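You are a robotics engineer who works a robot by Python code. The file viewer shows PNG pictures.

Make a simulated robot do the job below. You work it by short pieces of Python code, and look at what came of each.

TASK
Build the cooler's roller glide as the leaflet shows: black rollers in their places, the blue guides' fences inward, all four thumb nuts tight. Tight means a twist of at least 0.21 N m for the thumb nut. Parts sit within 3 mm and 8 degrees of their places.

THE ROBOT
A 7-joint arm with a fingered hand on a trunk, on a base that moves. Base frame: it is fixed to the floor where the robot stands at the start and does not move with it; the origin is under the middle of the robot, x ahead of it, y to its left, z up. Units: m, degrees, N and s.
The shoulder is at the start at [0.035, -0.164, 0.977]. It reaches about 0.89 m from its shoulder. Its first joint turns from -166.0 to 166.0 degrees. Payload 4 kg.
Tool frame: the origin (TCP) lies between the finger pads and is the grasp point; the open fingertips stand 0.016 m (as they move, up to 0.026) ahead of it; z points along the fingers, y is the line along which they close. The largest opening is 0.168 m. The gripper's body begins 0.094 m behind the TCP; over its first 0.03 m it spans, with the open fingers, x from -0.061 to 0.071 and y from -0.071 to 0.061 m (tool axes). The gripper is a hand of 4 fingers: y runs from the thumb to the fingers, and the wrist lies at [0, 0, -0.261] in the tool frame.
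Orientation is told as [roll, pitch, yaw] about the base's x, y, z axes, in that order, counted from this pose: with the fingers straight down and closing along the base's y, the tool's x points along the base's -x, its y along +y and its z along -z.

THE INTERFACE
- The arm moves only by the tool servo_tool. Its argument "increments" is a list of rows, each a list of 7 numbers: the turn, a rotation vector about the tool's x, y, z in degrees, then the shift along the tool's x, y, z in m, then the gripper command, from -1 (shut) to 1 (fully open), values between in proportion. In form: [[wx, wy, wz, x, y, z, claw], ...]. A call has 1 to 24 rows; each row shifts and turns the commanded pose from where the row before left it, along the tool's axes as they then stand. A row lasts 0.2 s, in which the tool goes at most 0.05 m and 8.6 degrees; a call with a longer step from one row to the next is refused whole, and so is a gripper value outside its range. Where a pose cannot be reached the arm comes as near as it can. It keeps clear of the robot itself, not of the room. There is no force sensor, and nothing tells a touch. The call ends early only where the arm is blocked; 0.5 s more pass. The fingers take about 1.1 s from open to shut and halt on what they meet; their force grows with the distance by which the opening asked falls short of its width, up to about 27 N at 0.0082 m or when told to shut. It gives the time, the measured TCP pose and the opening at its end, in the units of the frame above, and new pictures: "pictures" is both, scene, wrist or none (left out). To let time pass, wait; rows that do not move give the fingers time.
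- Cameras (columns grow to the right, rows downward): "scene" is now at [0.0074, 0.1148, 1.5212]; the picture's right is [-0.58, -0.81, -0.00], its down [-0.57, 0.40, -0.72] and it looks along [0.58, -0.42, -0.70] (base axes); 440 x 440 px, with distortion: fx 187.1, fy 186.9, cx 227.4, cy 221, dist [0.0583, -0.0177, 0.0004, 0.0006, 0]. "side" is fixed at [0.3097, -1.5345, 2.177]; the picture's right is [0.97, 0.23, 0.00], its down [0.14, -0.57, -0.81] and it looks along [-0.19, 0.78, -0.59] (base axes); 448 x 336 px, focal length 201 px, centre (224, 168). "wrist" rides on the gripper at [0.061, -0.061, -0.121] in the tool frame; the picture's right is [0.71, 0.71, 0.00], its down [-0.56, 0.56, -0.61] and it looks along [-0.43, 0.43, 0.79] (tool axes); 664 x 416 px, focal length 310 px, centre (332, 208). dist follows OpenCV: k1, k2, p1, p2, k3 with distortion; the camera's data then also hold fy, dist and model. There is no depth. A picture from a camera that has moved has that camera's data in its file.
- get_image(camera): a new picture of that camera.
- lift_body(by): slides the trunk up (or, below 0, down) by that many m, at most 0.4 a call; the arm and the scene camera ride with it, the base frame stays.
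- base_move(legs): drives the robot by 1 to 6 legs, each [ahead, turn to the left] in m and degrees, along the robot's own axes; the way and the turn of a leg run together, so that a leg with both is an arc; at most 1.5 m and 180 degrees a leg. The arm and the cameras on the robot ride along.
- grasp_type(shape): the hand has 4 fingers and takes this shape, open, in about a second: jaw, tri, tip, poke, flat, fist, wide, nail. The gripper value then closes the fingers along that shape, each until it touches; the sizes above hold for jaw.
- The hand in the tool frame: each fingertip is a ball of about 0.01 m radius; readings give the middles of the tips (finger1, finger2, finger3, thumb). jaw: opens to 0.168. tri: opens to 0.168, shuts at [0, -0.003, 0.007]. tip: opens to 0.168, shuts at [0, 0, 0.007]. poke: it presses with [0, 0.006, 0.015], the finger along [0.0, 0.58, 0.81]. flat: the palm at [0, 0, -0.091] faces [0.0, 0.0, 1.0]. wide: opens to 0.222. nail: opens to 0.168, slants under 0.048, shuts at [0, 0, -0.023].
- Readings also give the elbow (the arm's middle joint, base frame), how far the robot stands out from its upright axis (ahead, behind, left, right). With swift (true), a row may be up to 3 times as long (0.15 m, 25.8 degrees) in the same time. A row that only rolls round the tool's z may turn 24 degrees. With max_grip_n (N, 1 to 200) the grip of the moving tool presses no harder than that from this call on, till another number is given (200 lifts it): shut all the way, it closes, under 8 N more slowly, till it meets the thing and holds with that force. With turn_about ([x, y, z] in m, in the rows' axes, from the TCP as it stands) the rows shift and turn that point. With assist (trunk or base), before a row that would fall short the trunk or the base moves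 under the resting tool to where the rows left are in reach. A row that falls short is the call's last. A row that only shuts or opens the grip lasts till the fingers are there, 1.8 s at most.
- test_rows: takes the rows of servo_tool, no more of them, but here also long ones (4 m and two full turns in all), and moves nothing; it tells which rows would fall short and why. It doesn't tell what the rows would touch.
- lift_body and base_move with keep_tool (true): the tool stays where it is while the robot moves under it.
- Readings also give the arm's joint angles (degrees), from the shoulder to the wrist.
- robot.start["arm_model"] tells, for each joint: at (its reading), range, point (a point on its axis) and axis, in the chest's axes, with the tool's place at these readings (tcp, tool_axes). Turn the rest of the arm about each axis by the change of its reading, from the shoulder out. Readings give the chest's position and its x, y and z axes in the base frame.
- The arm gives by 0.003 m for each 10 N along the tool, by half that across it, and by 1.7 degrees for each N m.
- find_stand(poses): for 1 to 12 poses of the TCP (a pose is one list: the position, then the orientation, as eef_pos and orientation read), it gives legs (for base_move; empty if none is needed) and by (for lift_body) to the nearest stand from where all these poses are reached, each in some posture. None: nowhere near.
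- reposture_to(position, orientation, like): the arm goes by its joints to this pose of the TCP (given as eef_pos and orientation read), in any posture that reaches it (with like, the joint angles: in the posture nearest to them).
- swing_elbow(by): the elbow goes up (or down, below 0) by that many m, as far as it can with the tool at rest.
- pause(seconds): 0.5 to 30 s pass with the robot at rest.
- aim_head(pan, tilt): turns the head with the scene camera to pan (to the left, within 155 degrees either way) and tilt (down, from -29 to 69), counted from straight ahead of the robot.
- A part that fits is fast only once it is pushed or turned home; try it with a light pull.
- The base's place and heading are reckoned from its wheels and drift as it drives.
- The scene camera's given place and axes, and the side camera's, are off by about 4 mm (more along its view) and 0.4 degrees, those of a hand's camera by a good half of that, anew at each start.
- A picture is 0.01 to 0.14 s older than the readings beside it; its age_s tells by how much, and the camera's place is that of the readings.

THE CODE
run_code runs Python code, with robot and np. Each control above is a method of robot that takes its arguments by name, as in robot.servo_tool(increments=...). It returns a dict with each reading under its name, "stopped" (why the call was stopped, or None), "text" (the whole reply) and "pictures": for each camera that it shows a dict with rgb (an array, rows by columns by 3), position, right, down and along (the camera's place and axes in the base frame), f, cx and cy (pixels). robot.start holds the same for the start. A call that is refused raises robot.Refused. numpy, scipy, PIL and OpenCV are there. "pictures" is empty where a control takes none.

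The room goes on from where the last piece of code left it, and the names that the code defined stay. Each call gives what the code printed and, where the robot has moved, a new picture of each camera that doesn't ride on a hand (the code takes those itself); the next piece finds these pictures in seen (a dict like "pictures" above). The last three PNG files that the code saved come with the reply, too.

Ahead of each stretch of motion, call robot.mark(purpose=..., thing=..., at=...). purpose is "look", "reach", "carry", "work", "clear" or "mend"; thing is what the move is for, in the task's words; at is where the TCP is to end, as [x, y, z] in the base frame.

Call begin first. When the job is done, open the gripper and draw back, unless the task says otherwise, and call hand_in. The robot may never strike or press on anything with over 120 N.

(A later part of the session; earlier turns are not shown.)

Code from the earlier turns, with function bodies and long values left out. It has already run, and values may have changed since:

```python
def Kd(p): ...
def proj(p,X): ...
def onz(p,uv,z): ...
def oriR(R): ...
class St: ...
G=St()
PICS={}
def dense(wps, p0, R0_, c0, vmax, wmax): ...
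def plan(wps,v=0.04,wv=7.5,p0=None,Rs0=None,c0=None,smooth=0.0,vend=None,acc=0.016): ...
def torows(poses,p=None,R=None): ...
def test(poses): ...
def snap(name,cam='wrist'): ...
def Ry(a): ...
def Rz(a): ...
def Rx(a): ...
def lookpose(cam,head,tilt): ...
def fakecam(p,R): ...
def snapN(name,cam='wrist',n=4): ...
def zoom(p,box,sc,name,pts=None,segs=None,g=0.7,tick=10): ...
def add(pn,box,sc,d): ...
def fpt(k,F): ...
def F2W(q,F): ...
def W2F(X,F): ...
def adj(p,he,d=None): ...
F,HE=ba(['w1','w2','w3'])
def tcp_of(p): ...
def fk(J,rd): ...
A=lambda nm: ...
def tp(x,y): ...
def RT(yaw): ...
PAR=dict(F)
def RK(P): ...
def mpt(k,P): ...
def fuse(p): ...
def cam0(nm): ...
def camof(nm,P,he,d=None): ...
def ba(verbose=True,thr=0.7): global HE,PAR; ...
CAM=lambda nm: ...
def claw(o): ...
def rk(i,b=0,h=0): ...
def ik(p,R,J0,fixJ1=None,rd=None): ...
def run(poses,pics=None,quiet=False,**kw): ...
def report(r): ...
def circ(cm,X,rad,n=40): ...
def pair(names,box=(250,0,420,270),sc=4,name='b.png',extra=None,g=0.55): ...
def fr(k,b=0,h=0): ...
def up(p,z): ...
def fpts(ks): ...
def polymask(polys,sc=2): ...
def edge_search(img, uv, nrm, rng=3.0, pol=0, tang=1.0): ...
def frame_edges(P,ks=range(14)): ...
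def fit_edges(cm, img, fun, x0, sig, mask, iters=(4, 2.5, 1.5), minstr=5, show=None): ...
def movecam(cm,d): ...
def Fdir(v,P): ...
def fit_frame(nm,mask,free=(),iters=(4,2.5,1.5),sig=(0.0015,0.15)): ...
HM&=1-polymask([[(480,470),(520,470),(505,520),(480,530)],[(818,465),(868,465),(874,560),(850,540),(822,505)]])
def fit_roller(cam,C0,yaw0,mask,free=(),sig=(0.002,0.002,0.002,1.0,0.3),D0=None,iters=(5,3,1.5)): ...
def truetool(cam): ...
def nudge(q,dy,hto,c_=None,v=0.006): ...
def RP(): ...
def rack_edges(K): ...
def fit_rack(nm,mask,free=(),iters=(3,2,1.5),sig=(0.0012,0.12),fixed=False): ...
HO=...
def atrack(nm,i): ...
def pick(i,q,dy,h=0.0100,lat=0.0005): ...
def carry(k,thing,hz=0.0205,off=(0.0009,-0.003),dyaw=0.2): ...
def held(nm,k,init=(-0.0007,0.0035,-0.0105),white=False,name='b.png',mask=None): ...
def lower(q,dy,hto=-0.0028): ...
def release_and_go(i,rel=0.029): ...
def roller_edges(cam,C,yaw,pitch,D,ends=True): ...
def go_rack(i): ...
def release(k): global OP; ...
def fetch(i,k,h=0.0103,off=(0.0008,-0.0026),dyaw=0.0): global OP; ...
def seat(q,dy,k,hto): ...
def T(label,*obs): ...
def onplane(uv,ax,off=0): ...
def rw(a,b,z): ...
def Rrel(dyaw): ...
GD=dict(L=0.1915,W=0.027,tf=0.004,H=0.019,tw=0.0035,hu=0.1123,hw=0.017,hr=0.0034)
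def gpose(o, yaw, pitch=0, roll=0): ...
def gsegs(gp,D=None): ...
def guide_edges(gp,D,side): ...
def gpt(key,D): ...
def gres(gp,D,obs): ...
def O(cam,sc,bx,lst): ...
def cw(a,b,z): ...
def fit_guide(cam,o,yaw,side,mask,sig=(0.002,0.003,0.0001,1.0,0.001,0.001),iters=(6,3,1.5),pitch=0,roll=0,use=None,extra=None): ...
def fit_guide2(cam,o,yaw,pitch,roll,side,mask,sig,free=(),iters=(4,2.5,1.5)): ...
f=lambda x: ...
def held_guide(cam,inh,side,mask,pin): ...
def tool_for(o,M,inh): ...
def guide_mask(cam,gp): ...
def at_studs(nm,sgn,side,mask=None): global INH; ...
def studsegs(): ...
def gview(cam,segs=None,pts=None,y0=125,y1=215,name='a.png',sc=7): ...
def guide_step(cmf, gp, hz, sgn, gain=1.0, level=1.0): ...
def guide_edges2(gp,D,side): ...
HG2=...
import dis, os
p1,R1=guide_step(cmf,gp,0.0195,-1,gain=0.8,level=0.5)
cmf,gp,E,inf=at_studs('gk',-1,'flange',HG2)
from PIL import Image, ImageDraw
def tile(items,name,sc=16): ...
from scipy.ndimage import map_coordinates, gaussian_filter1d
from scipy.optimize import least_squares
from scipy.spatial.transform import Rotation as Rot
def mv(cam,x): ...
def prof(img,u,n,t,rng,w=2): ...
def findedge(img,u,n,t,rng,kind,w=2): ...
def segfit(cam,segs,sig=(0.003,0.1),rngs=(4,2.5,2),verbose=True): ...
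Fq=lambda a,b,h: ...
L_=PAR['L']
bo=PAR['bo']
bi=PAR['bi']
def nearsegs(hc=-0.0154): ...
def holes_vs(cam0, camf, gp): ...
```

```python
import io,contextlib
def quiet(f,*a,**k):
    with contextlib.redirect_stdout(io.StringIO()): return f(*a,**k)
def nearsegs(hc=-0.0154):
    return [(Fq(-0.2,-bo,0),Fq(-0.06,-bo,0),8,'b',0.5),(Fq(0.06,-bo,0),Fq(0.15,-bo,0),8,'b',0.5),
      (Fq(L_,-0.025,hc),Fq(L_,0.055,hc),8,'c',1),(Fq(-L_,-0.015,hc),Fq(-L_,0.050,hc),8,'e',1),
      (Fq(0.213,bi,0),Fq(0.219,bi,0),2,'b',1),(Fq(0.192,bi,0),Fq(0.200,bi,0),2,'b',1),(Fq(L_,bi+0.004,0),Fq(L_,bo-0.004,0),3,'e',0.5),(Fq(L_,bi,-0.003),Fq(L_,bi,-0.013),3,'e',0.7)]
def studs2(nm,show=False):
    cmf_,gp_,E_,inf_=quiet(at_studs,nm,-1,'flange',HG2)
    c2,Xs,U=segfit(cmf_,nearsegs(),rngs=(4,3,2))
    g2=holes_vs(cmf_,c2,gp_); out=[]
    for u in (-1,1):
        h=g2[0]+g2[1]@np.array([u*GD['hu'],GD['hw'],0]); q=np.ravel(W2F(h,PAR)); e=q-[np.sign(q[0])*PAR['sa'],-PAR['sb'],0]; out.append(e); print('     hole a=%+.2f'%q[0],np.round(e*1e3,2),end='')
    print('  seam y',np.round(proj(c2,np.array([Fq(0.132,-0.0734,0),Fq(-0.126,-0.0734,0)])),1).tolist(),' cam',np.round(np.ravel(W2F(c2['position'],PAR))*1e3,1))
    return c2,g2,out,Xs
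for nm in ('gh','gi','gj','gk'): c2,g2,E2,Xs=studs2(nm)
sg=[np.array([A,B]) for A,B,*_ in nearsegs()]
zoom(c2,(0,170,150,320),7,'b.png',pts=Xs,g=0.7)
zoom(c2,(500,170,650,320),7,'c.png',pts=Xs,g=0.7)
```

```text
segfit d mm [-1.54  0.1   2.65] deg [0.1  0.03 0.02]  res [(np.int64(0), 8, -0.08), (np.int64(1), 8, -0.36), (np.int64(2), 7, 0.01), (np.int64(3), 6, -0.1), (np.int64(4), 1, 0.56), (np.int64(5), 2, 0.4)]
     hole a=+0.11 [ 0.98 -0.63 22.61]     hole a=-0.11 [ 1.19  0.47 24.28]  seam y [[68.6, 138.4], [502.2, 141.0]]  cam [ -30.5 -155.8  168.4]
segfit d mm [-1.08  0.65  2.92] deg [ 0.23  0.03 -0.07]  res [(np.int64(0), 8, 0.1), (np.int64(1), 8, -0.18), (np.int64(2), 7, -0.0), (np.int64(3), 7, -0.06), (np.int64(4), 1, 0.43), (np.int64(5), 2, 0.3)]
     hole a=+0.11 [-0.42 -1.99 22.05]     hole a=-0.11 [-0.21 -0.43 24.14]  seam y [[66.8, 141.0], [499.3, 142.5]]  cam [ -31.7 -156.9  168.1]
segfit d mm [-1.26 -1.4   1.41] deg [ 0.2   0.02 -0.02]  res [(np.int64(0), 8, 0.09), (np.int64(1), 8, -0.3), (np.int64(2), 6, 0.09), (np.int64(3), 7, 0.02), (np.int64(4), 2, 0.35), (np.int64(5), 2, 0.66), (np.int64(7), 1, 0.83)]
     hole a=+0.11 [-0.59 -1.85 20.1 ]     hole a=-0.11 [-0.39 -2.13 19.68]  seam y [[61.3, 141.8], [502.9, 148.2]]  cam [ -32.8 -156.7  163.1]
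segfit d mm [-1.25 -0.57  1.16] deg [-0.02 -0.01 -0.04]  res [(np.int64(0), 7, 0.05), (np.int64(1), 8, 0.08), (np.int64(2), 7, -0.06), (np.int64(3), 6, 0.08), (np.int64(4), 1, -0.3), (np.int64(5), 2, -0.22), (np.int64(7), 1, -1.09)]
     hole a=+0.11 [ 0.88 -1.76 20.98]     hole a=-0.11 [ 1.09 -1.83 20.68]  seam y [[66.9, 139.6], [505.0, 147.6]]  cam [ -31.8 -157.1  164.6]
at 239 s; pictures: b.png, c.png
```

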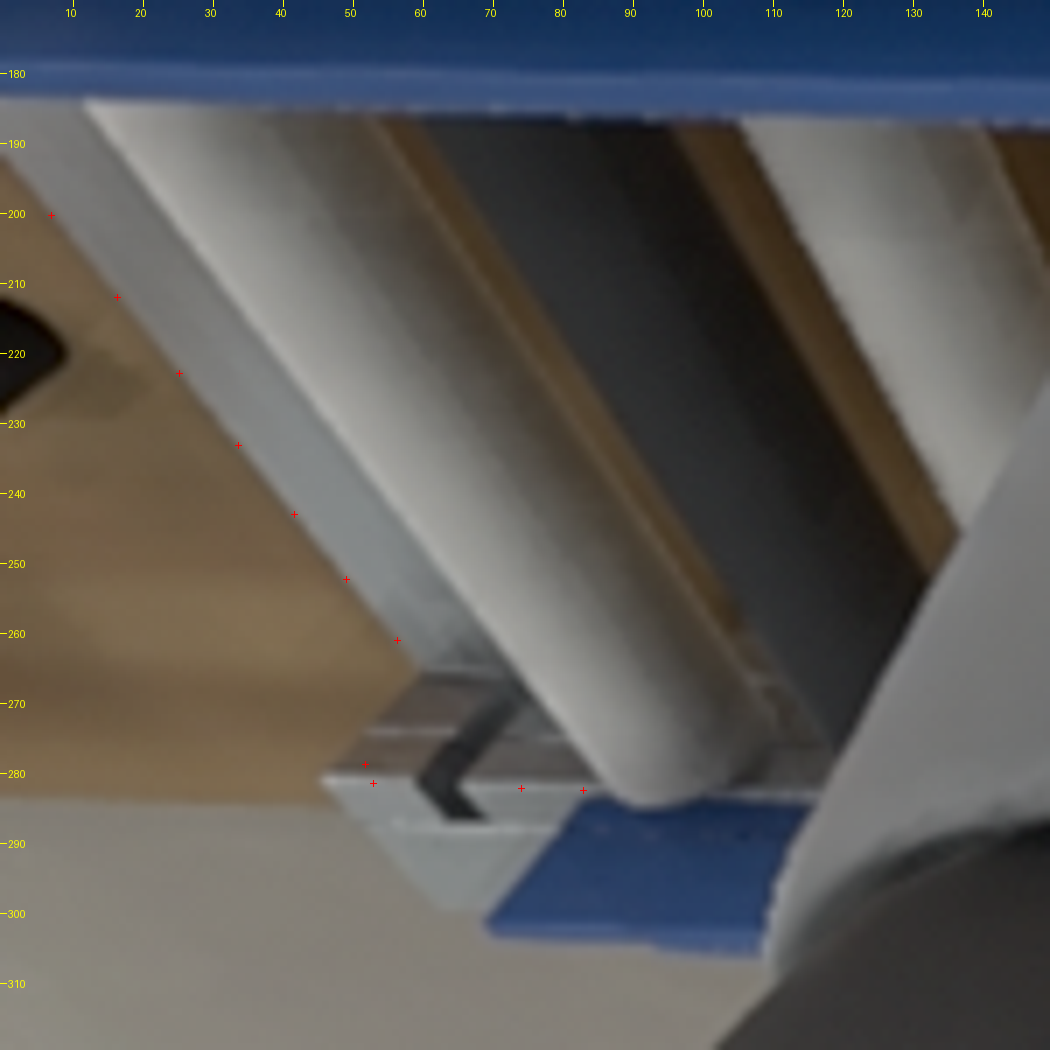

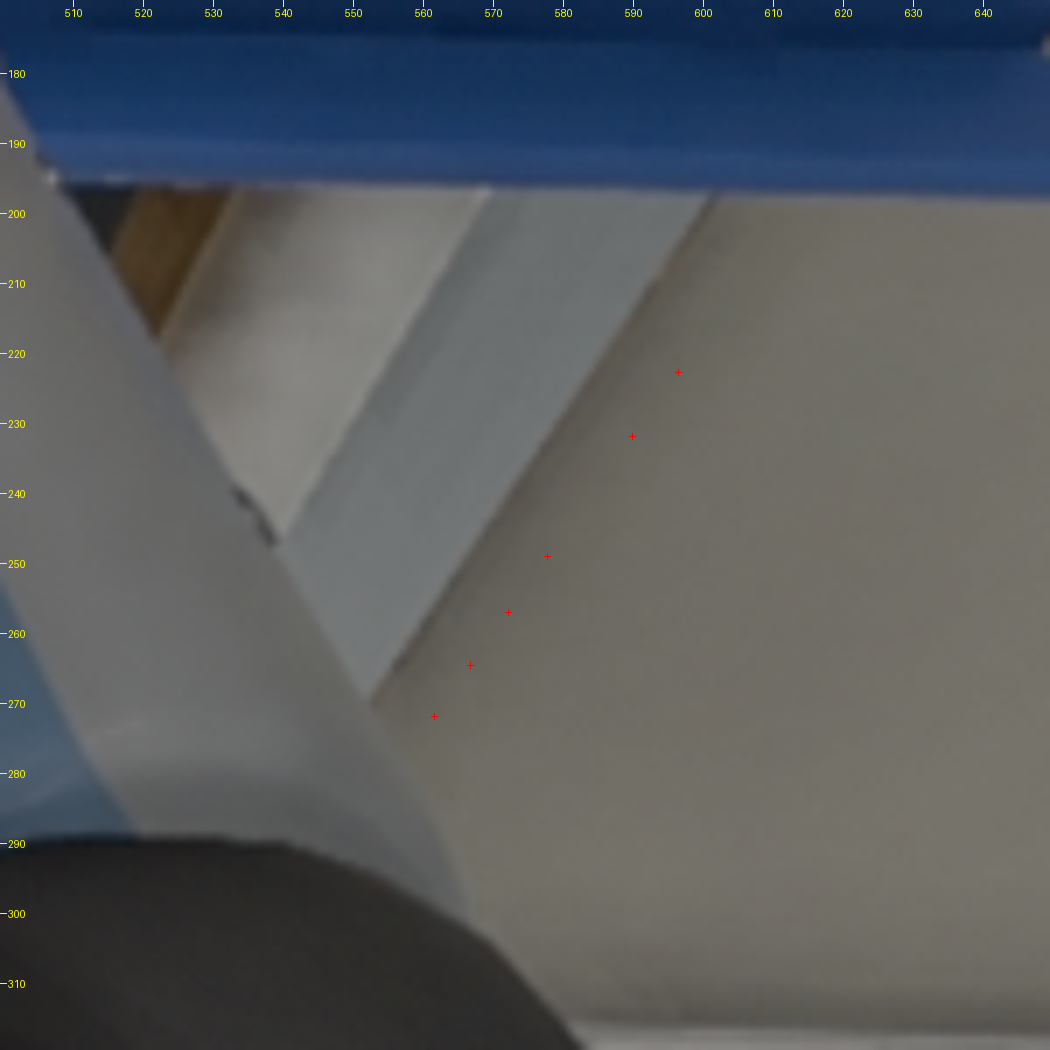

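```python
for nm in PICS:
    try:
        cm=CAM(nm); q=np.ravel(W2F(cm['position'],PAR))
        if cm['rgb'].shape[1]==664: print(nm,np.round(q*1e3).astype(int).tolist(),end='; ')
    except Exception as e: print(nm,'x',end='; ')
```

```text
w1 [433, -370, 417]; w2 [146, -227, 338]; w3 [-11, -161, 318]; w4 [-132, -94, 277]; w5 [56, -402, 266]; w6 [272, -281, 266]; w7 [273, -268, 227]; w8 [274, -250, 194]; w9 [274, -249, 149]; w10 [273, -245, 135]; w11 [272, -245, 123]; w12 [273, -245, 123]; w13 [272, -245, 118]; w14 [272, -245, 119]; w15 [272, -246, 130]; h1 [-144, -91, 155]; h2 [-142, -90, 140]; h3 [-141, -91, 133]; r2 [308, -245, 138]; g0 [664, -245, 118]; g1 [664, -244, 118]; h [179, -89, 143]; hs [178, -91, 132]; r [413, -246, 139]; rel [176, -92, 136]; r6 [447, -244, 138]; r8 [519, -245, 138]; r10 [591, -247, 138]; r11 [626, -246, 139]; r12 [662, -245, 138]; ga [472, -146, 152]; gb [473, -135, 125]; gc [472, -138, 118]; gd [483, 164, 119]; ge [484, 164, 136]; gh [-32, -155, 167]; gi [-34, -156, 167]; g2 [484, 163, 147]; gj [-35, -156, 162]; gk [-35, -157, 165];
at 239 s; pictures: none, as the robot has not moved
```

```python
def barsegs(hc=-0.0154,Lc=L_):
    return [np.array([Fq(s*Lc,-bi,hc),Fq(s*Lc,bi,hc)]) for s in(-1,1)]+[np.array([Fq(s*L_,t*bi,hc),Fq(s*L_,t*bi,0),Fq(s*L_,t*bo,0)]) for s in(-1,1) for t in (-1,1)]
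ims=[]
for nm,m in (('h1',HM),('h',HM),('w3',HO),('w4',HO)):
    try:
        cf=fit_frame(nm,m); cf=cf[0] if isinstance(cf,tuple) else cf
    except Exception as e: print(e); cf=camof(nm,PAR,HE) 
    zoom(cf,(0,0,664,416),1,'t.png',segs=barsegs(),g=0.6,tick=100); ims.append(np.array(Image.open('t.png')))
    globals()['cf_'+nm]=cf
Image.fromarray(np.concatenate([np.concatenate(ims[:2],1),np.concatenate(ims[2:],1)],0)).save('a.png')
```

```text
h1 frame fit n 112 mad 0.11 d mm [-0.13 -0.27 -1.16] deg [0.01 0.01 0.  ] {}
h frame fit n 78 mad 0.1 d mm [ 0.75  0.06 -0.51] deg [ 0.11 -0.01  0.04] {}
w3 frame fit n 150 mad 0.16 d mm [-0.24 -0.61  0.38] deg [0.08 0.02 0.09] {}
'NoneType' object has no attribute 'reshape'
at 239 s; pictures: t.png, a.png
```

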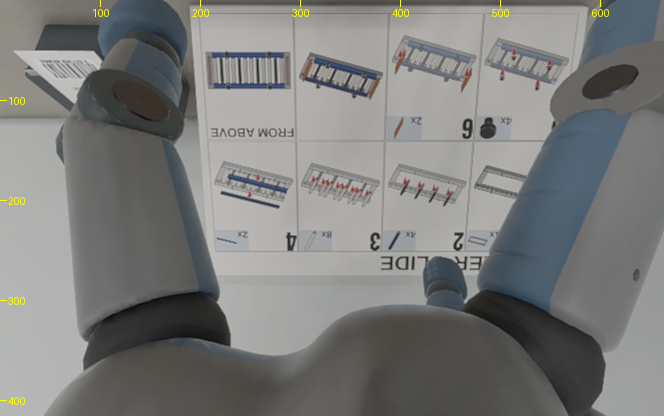

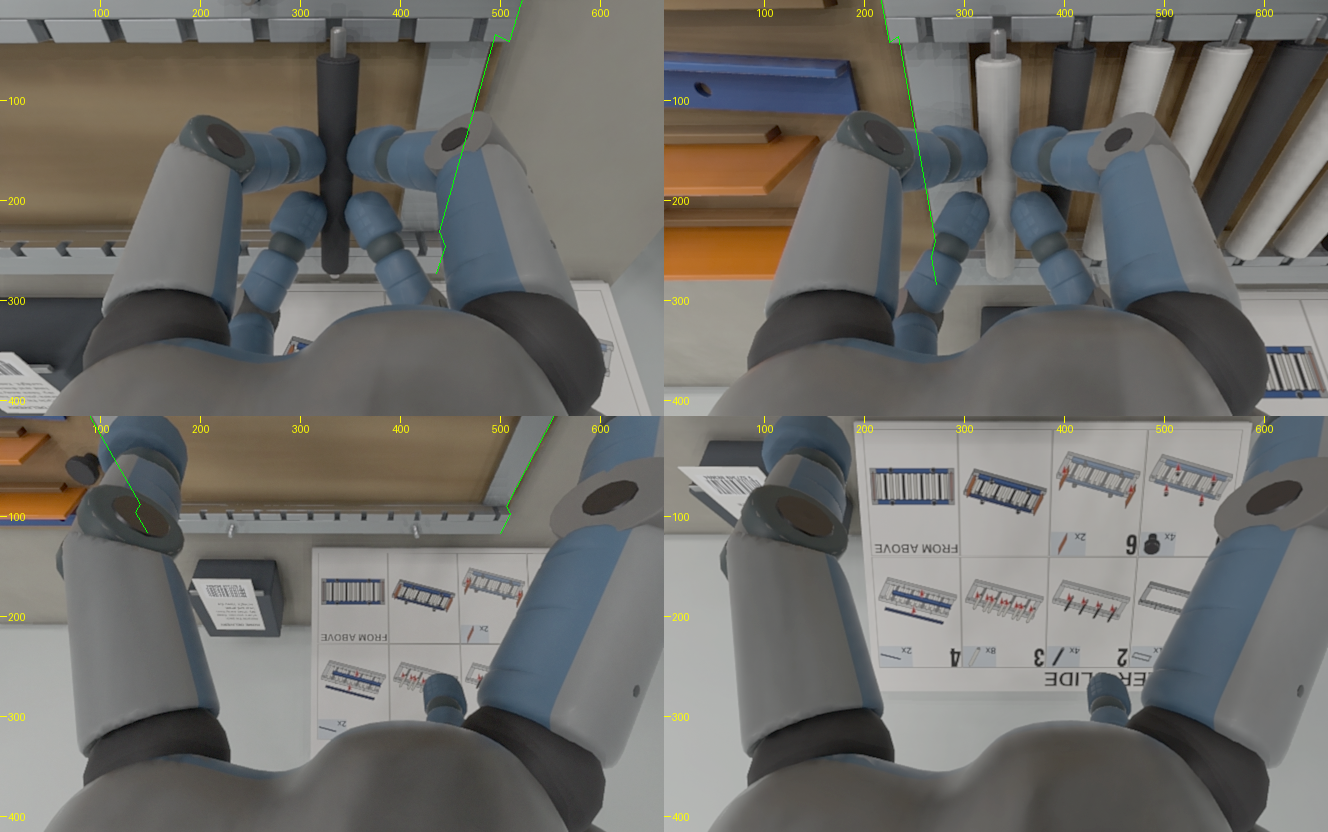

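```python
def baredge(cf,s,bs_,hc=-0.0154,rng=12,kind='e'):
    img=np.asarray(cf['rgb'],float); out=[]
    for b in bs_:
        X=Fq(s*L_,b,hc); u=np.ravel(proj(cf,X[None])); u2=np.ravel(proj(cf,Fq(s*L_,b+0.002,hc)[None])); t=(u2-u)/np.linalg.norm(u2-u); n=np.array([-t[1],t[0]])
        e=findedge(img,u,n,t,rng,kind,w=3)
        if e is None: continue
        uv=u+e[0]*n; C=np.ravel(W2F(cf['position'],PAR)); P=np.ravel(W2F(np.ravel(onz(cf,uv[0],uv[1],X[2])) if onz.__code__.co_argcount==4 else np.ravel(onz(cf,uv,X[2])),PAR))
        out.append((P[0],(P[0]-C[0])/(C[2]-P[2]),e[1]))
    return np.array(out)
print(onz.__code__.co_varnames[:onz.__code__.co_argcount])
for nm,cf,s,bs_,k in (('h1',cf_h1,-1,np.linspace(-0.058,-0.03,5),'e'),('h',cf_h,1,np.linspace(-0.058,-0.03,5),'c'),('w3',cf_w3,-1,np.linspace(-0.03,0.05,5),'e'),('gk',c2,-1,np.linspace(-0.02,0.04,5),'e'),('gk',c2,1,np.linspace(-0.02,0.04,5),'c')):
    o=baredge(cf,s,bs_,kind=k); print(nm,s,np.round(o[:,0]*1e3,1),np.round(o[:,1],3),np.round(o[:,2],1))
a=zoom(cf_h1,(420,0,540,120),6,'t.png',segs=barsegs(),g=0.7); A=np.array(Image.open('t.png'))
a=zoom(cf_h,(190,0,310,120),6,'t.png',segs=barsegs(),g=0.7); B=np.array(Image.open('t.png'))
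Image.fromarray(np.concatenate([A,B],1)).save('a.png')
zoom(cf_w3,(460,0,580,125),7,'t.png',segs=barsegs(),g=0.7)
```

```text
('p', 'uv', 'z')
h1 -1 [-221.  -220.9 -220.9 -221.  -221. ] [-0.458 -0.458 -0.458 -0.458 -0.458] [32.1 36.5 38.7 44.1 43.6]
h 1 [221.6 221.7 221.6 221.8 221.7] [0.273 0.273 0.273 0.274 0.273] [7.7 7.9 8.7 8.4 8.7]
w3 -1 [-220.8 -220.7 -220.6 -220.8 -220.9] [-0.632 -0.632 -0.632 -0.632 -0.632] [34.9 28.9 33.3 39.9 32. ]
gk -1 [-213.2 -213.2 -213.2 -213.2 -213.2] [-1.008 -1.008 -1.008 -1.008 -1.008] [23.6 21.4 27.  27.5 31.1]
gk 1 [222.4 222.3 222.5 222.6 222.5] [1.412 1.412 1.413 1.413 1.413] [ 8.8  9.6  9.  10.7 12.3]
at 239 s; pictures: a.png, t.png
```

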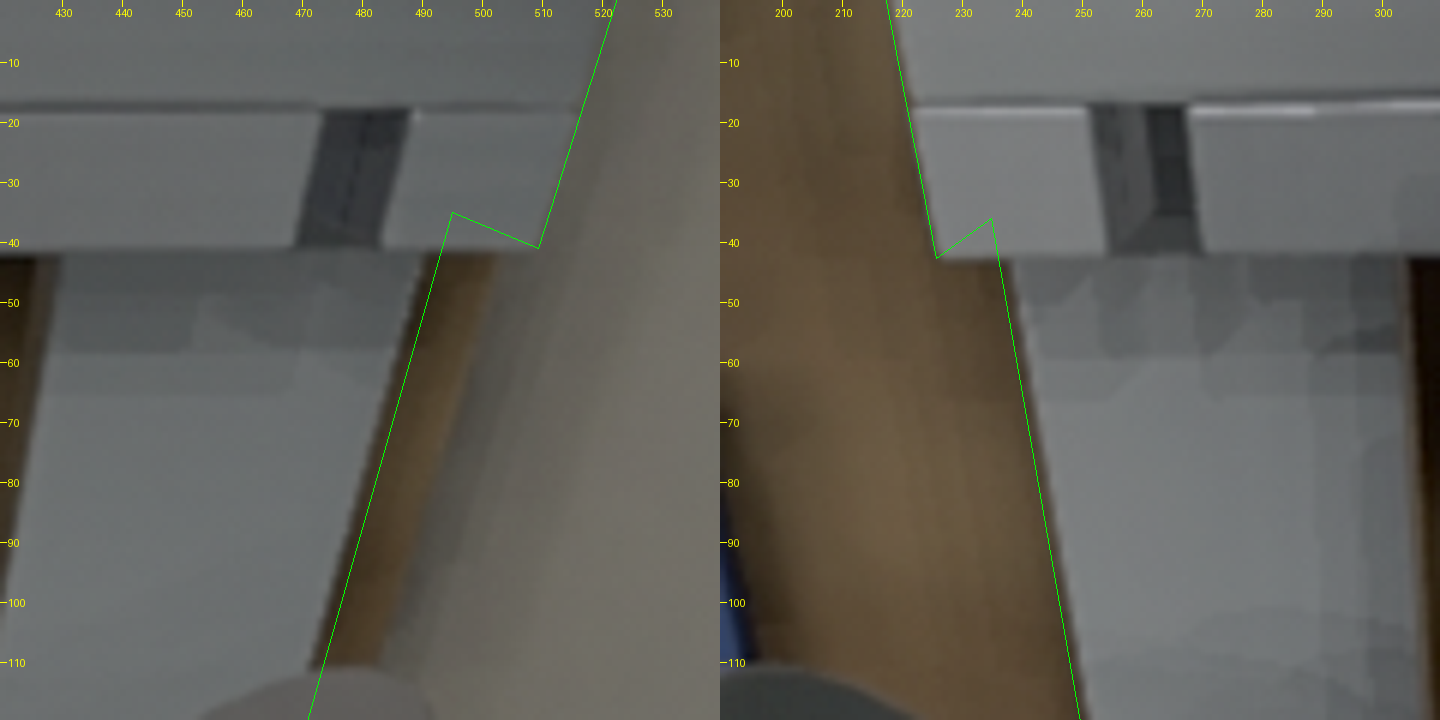

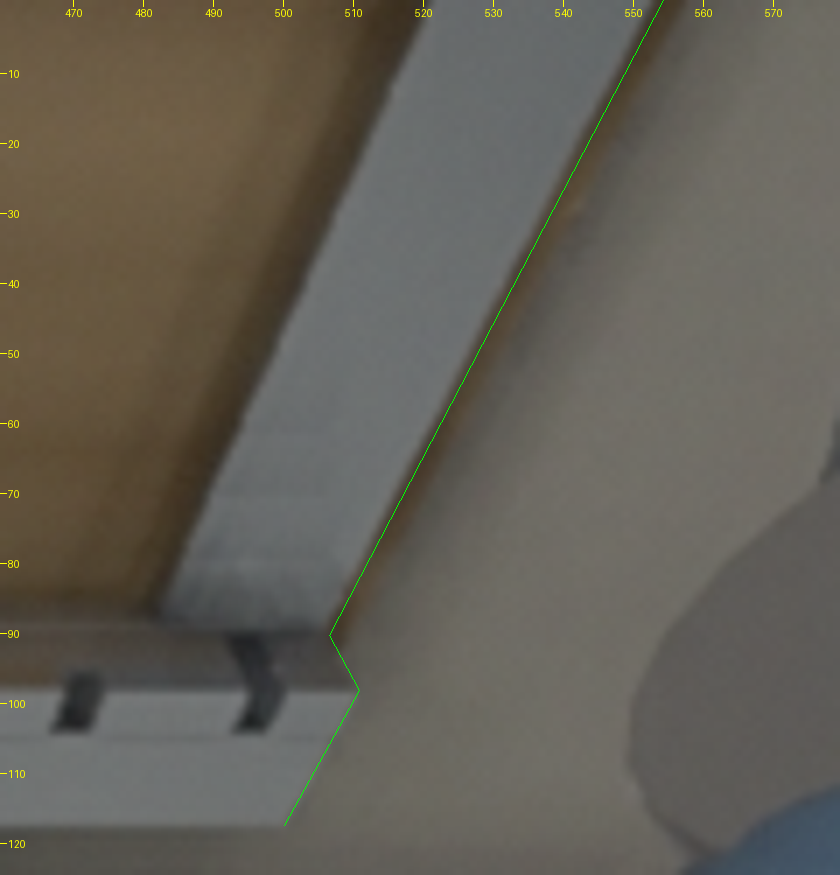

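```python
def nearsegs(hc=-0.018):
    return [(Fq(-0.2,-bo,0),Fq(-0.06,-bo,0),8,'b',0.5),(Fq(0.06,-bo,0),Fq(0.15,-bo,0),8,'b',0.5),
      (Fq(L_,-0.025,hc),Fq(L_,0.055,hc),8,'e',1),(Fq(-L_,-0.015,hc),Fq(-L_,0.050,hc),8,'e',1),
      (Fq(0.213,bi,0),Fq(0.219,bi,0),2,'b',1),(Fq(0.192,bi,0),Fq(0.200,bi,0),2,'b',1),(Fq(L_,bi+0.004,0),Fq(L_,bo-0.004,0),3,'e',0.5),(Fq(L_,bi,-0.003),Fq(L_,bi,-0.013),3,'e',0.7)]
def studs2(nm,da=-0.002):
    cmf_,gp_,E_,inf_=quiet(at_studs,nm,-1,'flange',HG2)
    c0=quiet(camof,CAM(nm),PAR,HE) if False else None
    sh=(Fq(da,0,0)-Fq(0,0,0))
    raw=camof(nm,PAR,HE); raw=dict(raw); raw['rgb']=cmf_['rgb']
    c1=mv(raw,np.r_[sh,0,0,0])
    c2,Xs,U=segfit(c1,nearsegs(),rngs=(5,3,2))
    g2=holes_vs(cmf_,c2,gp_); out=[]
    for u in (-1,1):
        h=g2[0]+g2[1]@np.array([u*GD['hu'],GD['hw'],0]); q=np.ravel(W2F(h,PAR)); e=q-[np.sign(q[0])*PAR['sa'],-PAR['sb'],0]; out.append(e); print('     hole a=%+.2f'%q[0],np.round(e*1e3,2),end='')
    print('  seam y',np.round(proj(c2,np.array([Fq(0.132,-0.0734,0),Fq(-0.126,-0.0734,0)])),1).tolist(),' cam-raw',np.round((np.ravel(W2F(c2['position'],PAR))-np.ravel(W2F(raw['position'],PAR)))*1e3,1))
    return c2,g2,out,Xs
R_={}
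for nm in ('gh','gi','gj','gk'): R_[nm]=studs2(nm)
c2,g2,E2,Xs=R_['gk']
zoom(c2,(0,230,130,320),7,'b.png',pts=Xs,segs=barsegs(-0.018),g=0.7)
ims=[]
for nm in ('gh','gj'):
  for box in ((45,110,105,155),(465,112,525,157)):
    zoom(R_[nm][0],box,11,'t.png',segs=studsegs(),g=0.6); ims.append(np.array(Image.open('t.png')))
Image.fromarray(np.concatenate([np.concatenate(ims[:2],1),np.concatenate(ims[2:],1)],0)).save('a.png'); os.remove('t.png')
```

```text
segfit d mm [-0.96 -0.95  0.81] deg [0.08 0.01 0.  ]  res [(np.int64(0), 8, -0.11), (np.int64(1), 8, -0.32), (np.int64(2), 7, 0.0), (np.int64(3), 8, -0.05), (np.int64(4), 2, 0.33), (np.int64(5), 2, 0.09), (np.int64(6), 3, 0.36), (np.int64(7), 2, -0.15)]
     hole a=+0.11 [-1.58 -0.39 21.99]     hole a=-0.11 [-1.37  0.72 23.54]  seam y [[63.5, 138.4], [498.5, 141.1]]  cam-raw [-0.8 -0.7  0.8]
segfit d mm [-0.59 -0.89  0.68] deg [ 0.12  0.01 -0.06]  res [(np.int64(0), 7, -0.0), (np.int64(1), 8, -0.13), (np.int64(2), 7, 0.04), (np.int64(3), 8, -0.03), (np.int64(4), 2, 0.33), (np.int64(5), 2, 0.29), (np.int64(6), 3, 0.21), (np.int64(7), 2, 0.16)]
     hole a=+0.11 [-3.51 -1.77 21.5 ]     hole a=-0.12 [-3.3  -0.14 23.22]  seam y [[61.0, 141.0], [494.9, 142.7]]  cam-raw [-1.  -0.3  0.7]
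segfit d mm [-0.95 -0.58 -0.01] deg [ 0.09  0.01 -0.03]  res [(np.int64(0), 8, 0.08), (np.int64(1), 8, -0.18), (np.int64(2), 6, 0.04), (np.int64(3), 8, -0.03), (np.int64(4), 2, 0.14), (np.int64(5), 2, 0.43), (np.int64(6), 3, 0.2), (np.int64(7), 2, 0.17)]
     hole a=+0.11 [-3.32 -1.45 19.25]     hole a=-0.12 [-3.12 -1.67 18.37]  seam y [[55.5, 141.7], [499.4, 148.4]]  cam-raw [-1.2 -0.7 -0. ]
segfit d mm [-1.12 -0.58  0.71] deg [ 0.09  0.01 -0.07]  res [(np.int64(0), 8, 0.09), (np.int64(1), 8, -0.06), (np.int64(2), 7, 0.0), (np.int64(3), 8, -0.03), (np.int64(4), 2, 0.14), (np.int64(5), 2, 0.33), (np.int64(6), 3, 0.27), (np.int64(7), 2, 0.13)]
     hole a=+0.11 [-3.85 -2.36 22.15]     hole a=-0.12 [-3.65 -2.42 22.22]  seam y [[61.0, 139.5], [495.2, 147.2]]  cam-raw [-1.1 -0.9  0.7]
at 239 s; pictures: b.png, a.png
```

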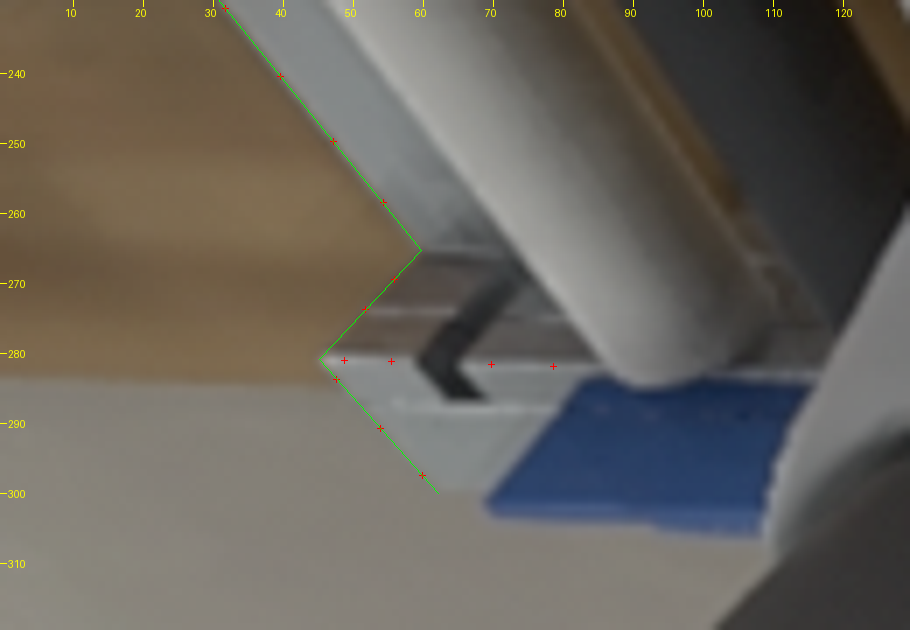

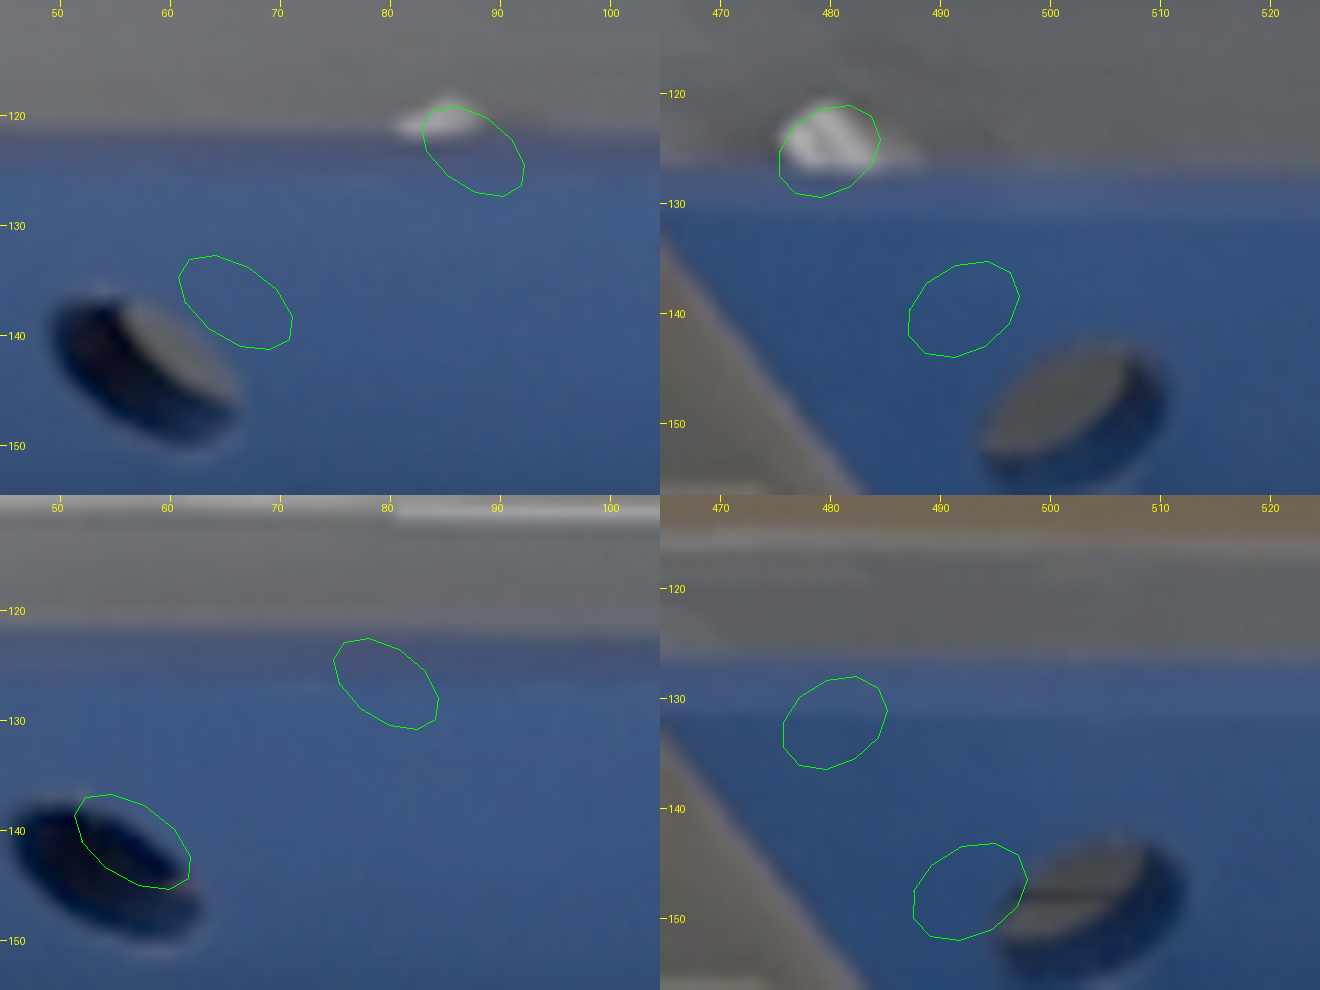

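```python
c2,g2,E2,Xs=R_['gk']
db=Fq(0,0.0004,0)-Fq(0,0,0)
p1,R1=guide_step(c2,(g2[0]+db,g2[1]),0.0208,-1,gain=1.0,level=0.8)
print(np.round((np.ravel(W2F(p1,PAR))-np.ravel(W2F(G.p,PAR)))*1e3,2), oriR(R1), oriR(G.R))
r=run(plan([(p1,R1)],v=0.002,wv=1.0,acc=0.002))
snapN('gl',n=4)
c2,g2,E2,Xs=R_['gl']=studs2('gl')
def hv(c2):
    ims=[]
    for box in ((35,110,105,160),(465,112,535,162)):
        zoom(c2,box,9,'t.png',segs=studsegs(),g=0.6); ims.append(np.array(Image.open('t.png')))
    os.remove('t.png'); Image.fromarray(np.concatenate(ims,1)).save('a.png')
hv(c2)
```

```text
[ 3.75  2.   -1.39] [ -0.8732  -1.6792 -60.787 ] [ -0.8636  -1.6698 -60.7701]
t 240.6 pos [0.6249, -0.0349, 0.9287] open 0.0118 err mm [ 1.7 -0.8  0.3] fk [ 0.8 -1.3 -0.2] deg [-0.08  0.05 -0.27] J [23.8, -91.6, 28.9, 83.7, 4.5, 68.4, -0.1] ch [0.119, -0.0834, 1.0536]  
segfit d mm [-0.56 -0.37  0.81] deg [ 0.11  0.   -0.05]  res [(np.int64(0), 6, -0.07), (np.int64(1), 8, -0.08), (np.int64(2), 7, 0.02), (np.int64(3), 8, -0.01), (np.int64(4), 2, 0.55), (np.int64(5), 2, 0.03), (np.int64(6), 3, 0.27), (np.int64(7), 2, 0.12)]
     hole a=+0.11 [ 0.5  -0.04 20.92]     hole a=-0.11 [ 0.7  -0.16 21.31]  seam y [[64.8, 136.9], [504.9, 144.5]]  cam-raw [-1.5 -0.4  0.8]
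at 241 s; pictures: scene, side, a.png
```

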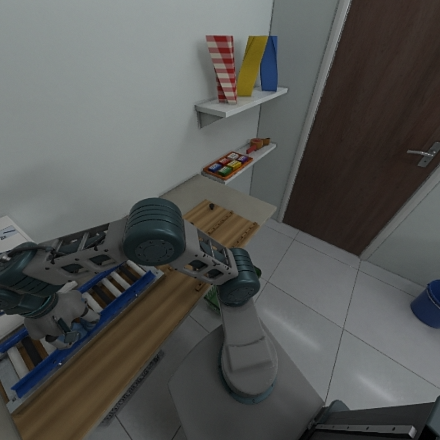

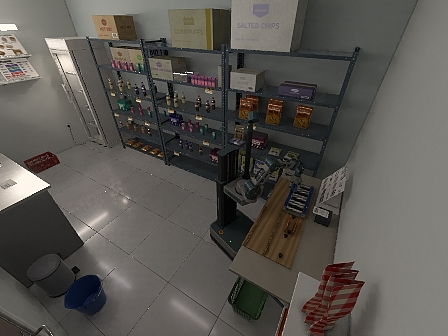

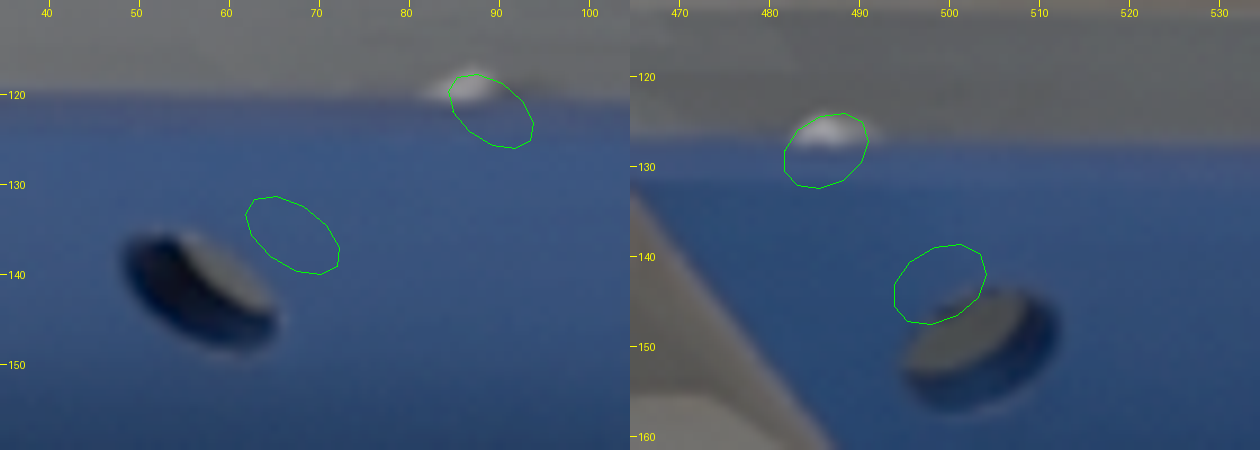

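```python
robot.mark(purpose='carry',thing='blue guide',at=[float(G.p[0]),float(G.p[1]),float(G.p[2]-0.020)])
p1=G.p+(Fq(-0.0004,-0.0002,0)-Fq(0,0,0)); R1=G.R.copy()
r=run([(p1-np.array([0,0,z]),R1,G.c) for z in (0.0005,0.002,0.0035,0.005,0.007)])
snapN('gm',n=4)
c2,g2,E2,Xs=R_['gm']=studs2('gm'); hv(c2)
```

```text
t 242.2 pos [0.624, -0.0337, 0.9208] open 0.0118 err mm [ 0.9 -0.  -0.6] fk [ 0.4 -1.4 -1.4] deg [-0.11  0.15 -0.15] J [24.0, -91.8, 29.6, 84.3, 4.2, 67.2, 0.1] ch [0.119, -0.0834, 1.0536]  
segfit d mm [-0.34 -1.07  0.85] deg [ 0.14 -0.02 -0.07]  res [(np.int64(0), 7, 0.04), (np.int64(1), 8, -0.21), (np.int64(2), 6, -0.05), (np.int64(3), 8, -0.02), (np.int64(4), 2, 0.11), (np.int64(5), 2, 0.06), (np.int64(6), 3, 0.23), (np.int64(7), 3, -0.47)]
     hole a=+0.11 [ 0.74 -0.53 13.07]     hole a=-0.11 [ 0.94 -0.51 13.5 ]  seam y [[56.1, 143.7], [510.7, 151.7]]  cam-raw [-0.9 -0.   0.9]
at 242 s; pictures: scene, side, a.png
```

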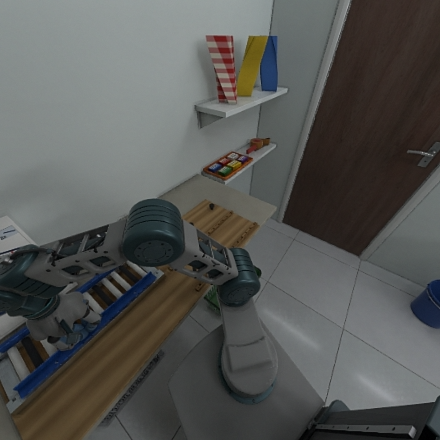

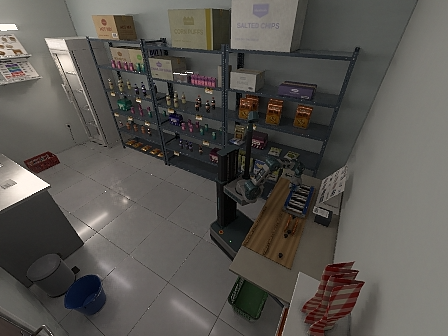

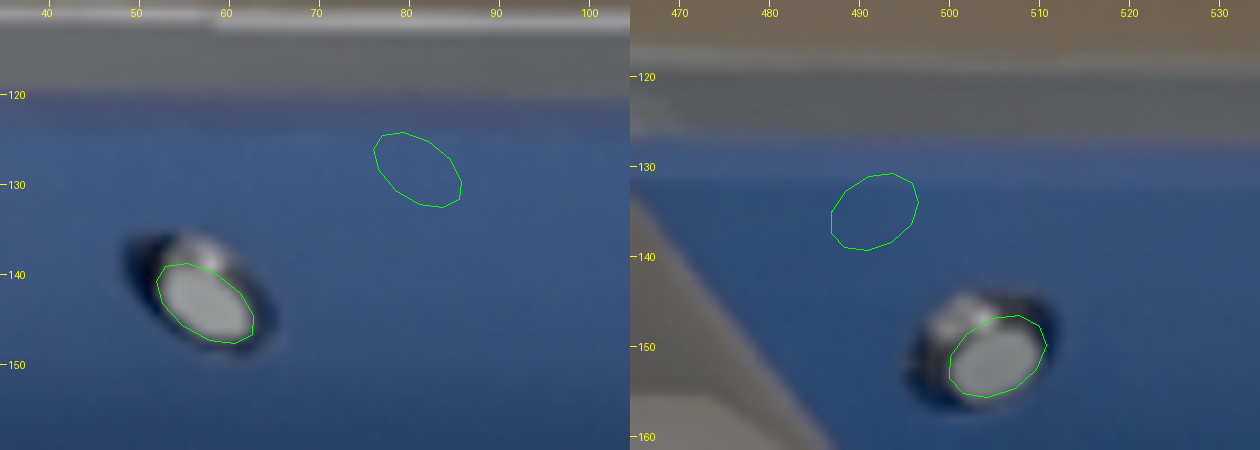

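```python
p1=G.p.copy(); sh=Fq(-0.0006,0.0003,0)-Fq(0,0,0)
r=run([(p1+sh*f-np.array([0,0,z]),R1,G.c) for f,z in ((0.5,0.002),(1,0.005),(1,0.008),(1,0.0103),(1,0.0118))])
snapN('gn',n=3)
c2,g2,E2,Xs=R_['gn']=studs2('gn')
zoom(c2,(0,0,664,416),2,'b.png',segs=studsegs(),g=0.6,tick=50)
print(r.keys()); print(r['text'])
```

```text
t 243.7 pos [0.6246, -0.0338, 0.9094] open 0.0118 err mm [ 1.1 -0.6 -0.2] fk [ 1.6 -2.5 -0.1] deg [-0.08  0.05 -0.32] J [24.2, -91.8, 30.6, 84.9, 4.0, 65.5, 0.3] ch [0.119, -0.0834, 1.0536]  
segfit d mm [-0.5  -0.31  0.26] deg [ 0.09 -0.01 -0.06]  res [(np.int64(0), 7, 0.23), (np.int64(1), 7, -0.12), (np.int64(2), 5, 0.04), (np.int64(3), 8, -0.0), (np.int64(4), 2, 0.1), (np.int64(5), 2, 0.25), (np.int64(6), 3, 0.19), (np.int64(7), 1, 0.2)]
     hole a=+0.11 [0.12 0.12 2.22]     hole a=-0.11 [0.32 0.75 1.52]  seam y [[38.6, 151.8], [519.7, 160.3]]  cam-raw [-1.6 -0.4  0.3]
dict_keys(['stopped', 'text', 'time_s', 'eef_pos', 'orientation', 'opening', 'shape', 'fingertips', 'joint angles', 'elbow', "joints allow a turn about the tool's z of", 'trunk travel left (down, up)', 'robot x, y, heading', 'stands out', 'chest position', 'chest axes', 'head pan, tilt', 'pictures'])
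time_s: 243.7
eef_pos: [0.6246, -0.0338, 0.9094]
orientation: [-1.0, -1.7, -61.1]
opening: 0.0118
shape: jaw
fingertips: [[0.0116, 0.0002, 0.0048], [0.0, 0.0119, 0.0048], [-0.0119, -0.0001, 0.0063], [0.0006, -0.0116, 0.0054]]
joint angles: [24.2, -91.8, 30.6, 84.9, 4.0, 65.5, 0.3]
elbow: [0.3908, -0.1695, 1.2619]
joints allow a turn about the tool's z of: [170.0, -170.0]
trunk travel left (down, up): [-0.541, 0.049]
robot x, y, heading: [0.118, -0.0835, -34.8]
stands out: [0.45, 0.259, 0.392, 0.267]
chest position: [0.119, -0.0834, 1.0536]
chest axes: [[0.8213, -0.5704, -0.0001], [0.5704, 0.8213, -0.0001], [0.0001, 0.0001, 1.0]]
head pan, tilt: [-35.5, 44.2]
at 244 s; pictures: scene, side, b.png
```

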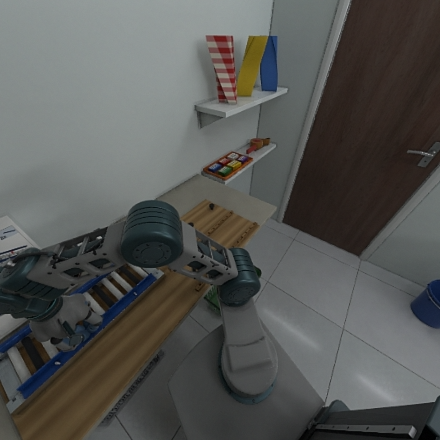

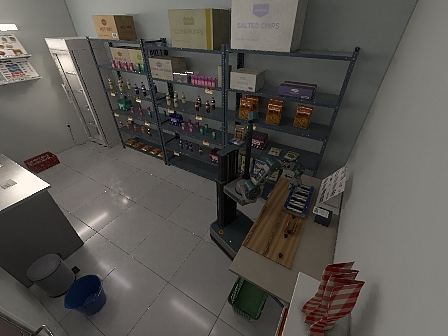

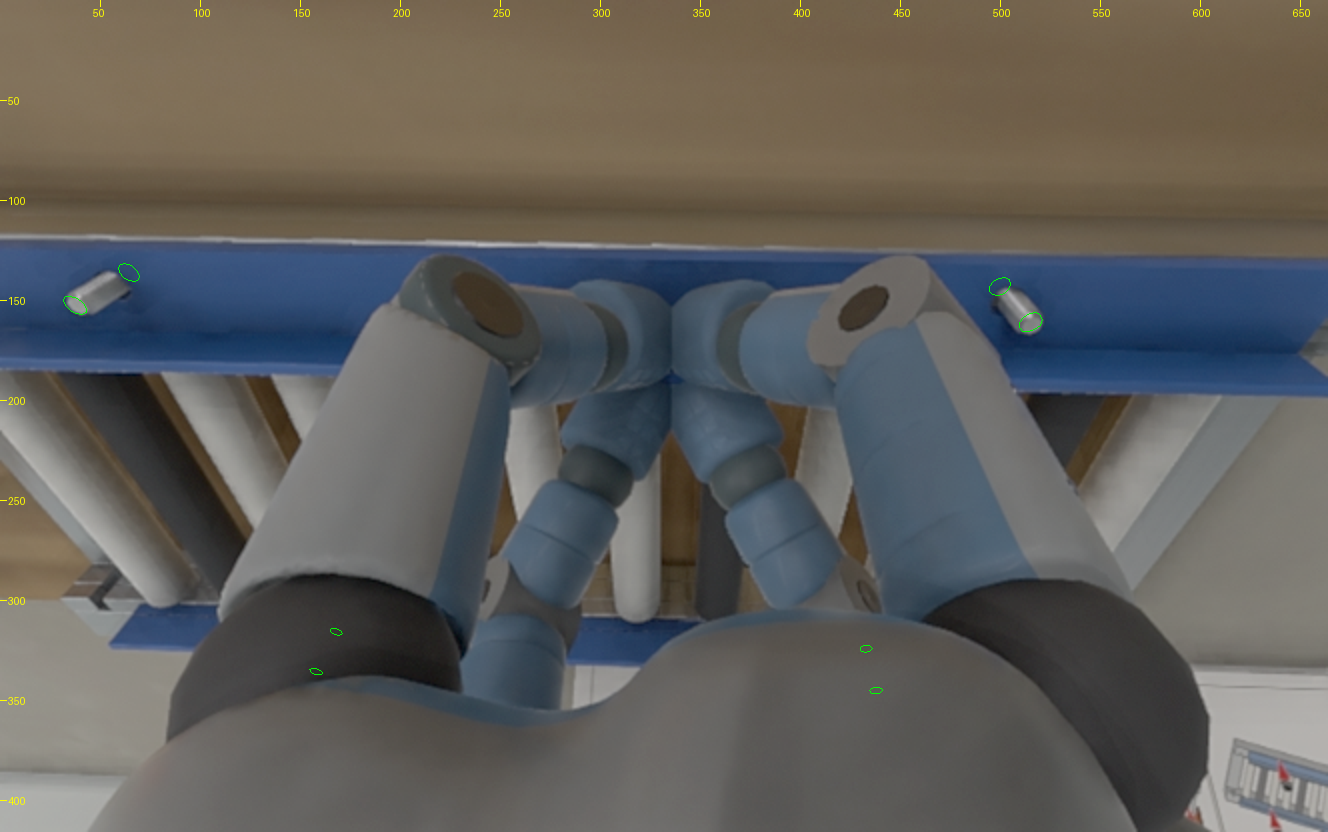

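```python
NUT={'A':(-16.6,169),'B':(146,174),'C':(195,171),'D':(367,184)}
def gamimg(a,g=0.55): return (255*(np.asarray(a,float)/255)**g).clip(0,255).astype(np.uint8)
def crop(cm,X,half=0.028,size=220,segs=None,lab='',g=0.5):
    u=np.ravel(proj(cm,X[None])); d=np.dot(X-np.array(cm['position']),cm['along']); h=int(half*310/d)
    x0,y0=int(u[0])-h,int(u[1])-h
    im=Image.fromarray(gamimg(cm['rgb'],g)).crop((x0,y0,x0+2*h,y0+2*h)).resize((size,size),Image.BICUBIC); dr=ImageDraw.Draw(im); s=size/(2*h)
    for sg in (segs or []):
        q=(proj(cm,np.array(sg))-[x0,y0]+0.5)*s; dr.line([tuple(v) for v in q],fill=(0,255,0))
    dr.text((2,2),lab,fill='yellow'); return np.array(im)
def sheet(ims,name,w=6):
    while len(ims)%w: ims.append(ims[0]*0)
    Image.fromarray(np.concatenate([np.concatenate(ims[i:i+w],1) for i in range(0,len(ims),w)],0)).save(name)
ims=[]
for k,(a,b) in NUT.items():
    X=rw(a,b,0.875); X=np.ravel(X)
    for nm in PICS:
        try: cm=dict(camof(nm,PAR,HE)); cm['rgb']=CAM(nm)['rgb']
        except Exception: continue
        if cm['rgb'].shape[1]!=664 or nm in('w9','w10','w12','w13','w14','w15','g1','h2','h3','hs','rel','gi','gj','gk','gl','gm'): continue
        d=np.dot(X-np.array(cm['position']),cm['along']); u=np.ravel(proj(cm,X[None]))
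        if d>0.05 and 10<u[0]<654 and 10<u[1]<330: ims.append(crop(cm,X,lab=k+' '+nm,size=165))
print(len(ims),X); sheet(ims,'a.png',8)
```

```text
38 [ 0.5285 -0.701   0.875 ]
at 244 s; pictures: a.png
```

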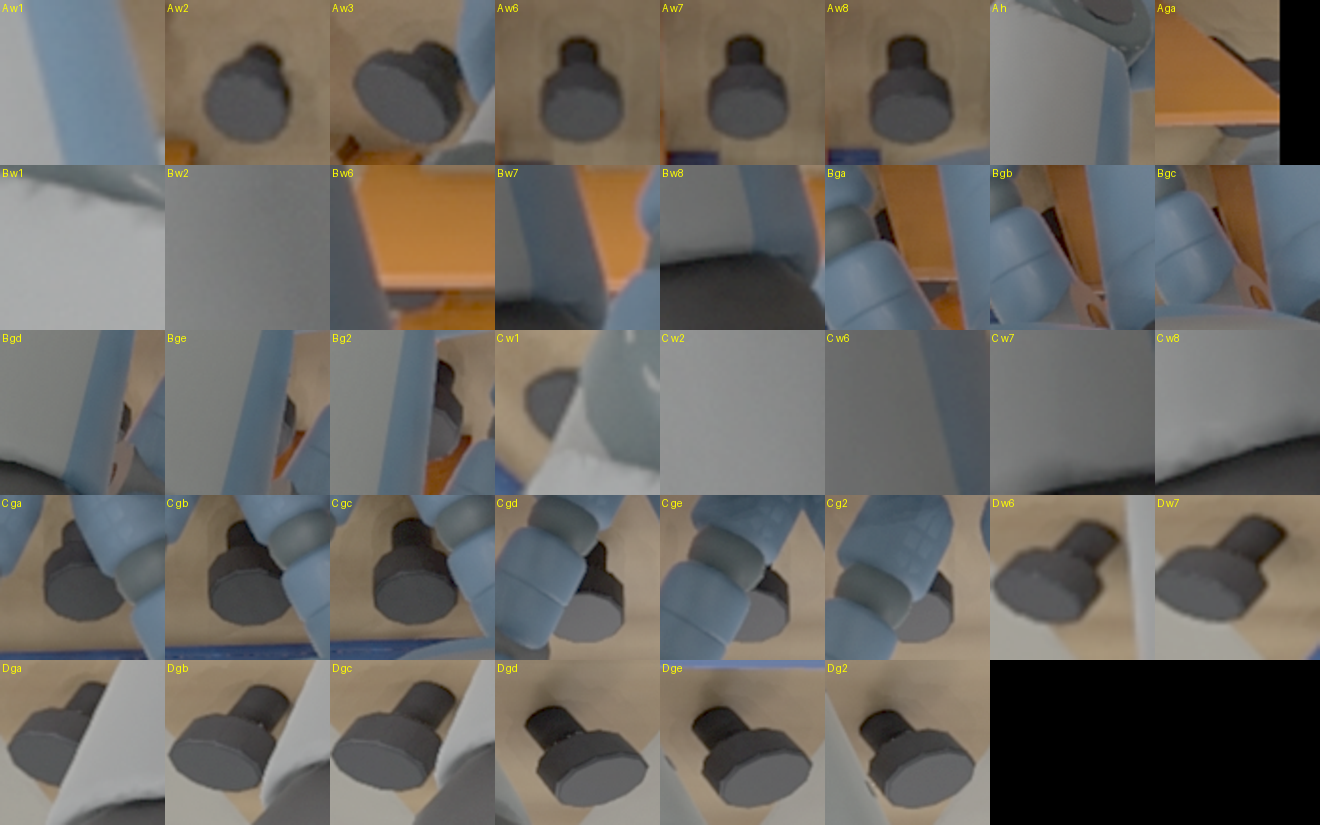

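```python
from scipy.spatial import ConvexHull
from matplotlib.path import Path as MPath
```

```text
Traceback (most recent call last):
  File "code104", line 2, in <module>
    from matplotlib.path import Path as MPath
ModuleNotFoundError: No module named 'matplotlib'
at 244 s; pictures: none, as the robot has not moved
```

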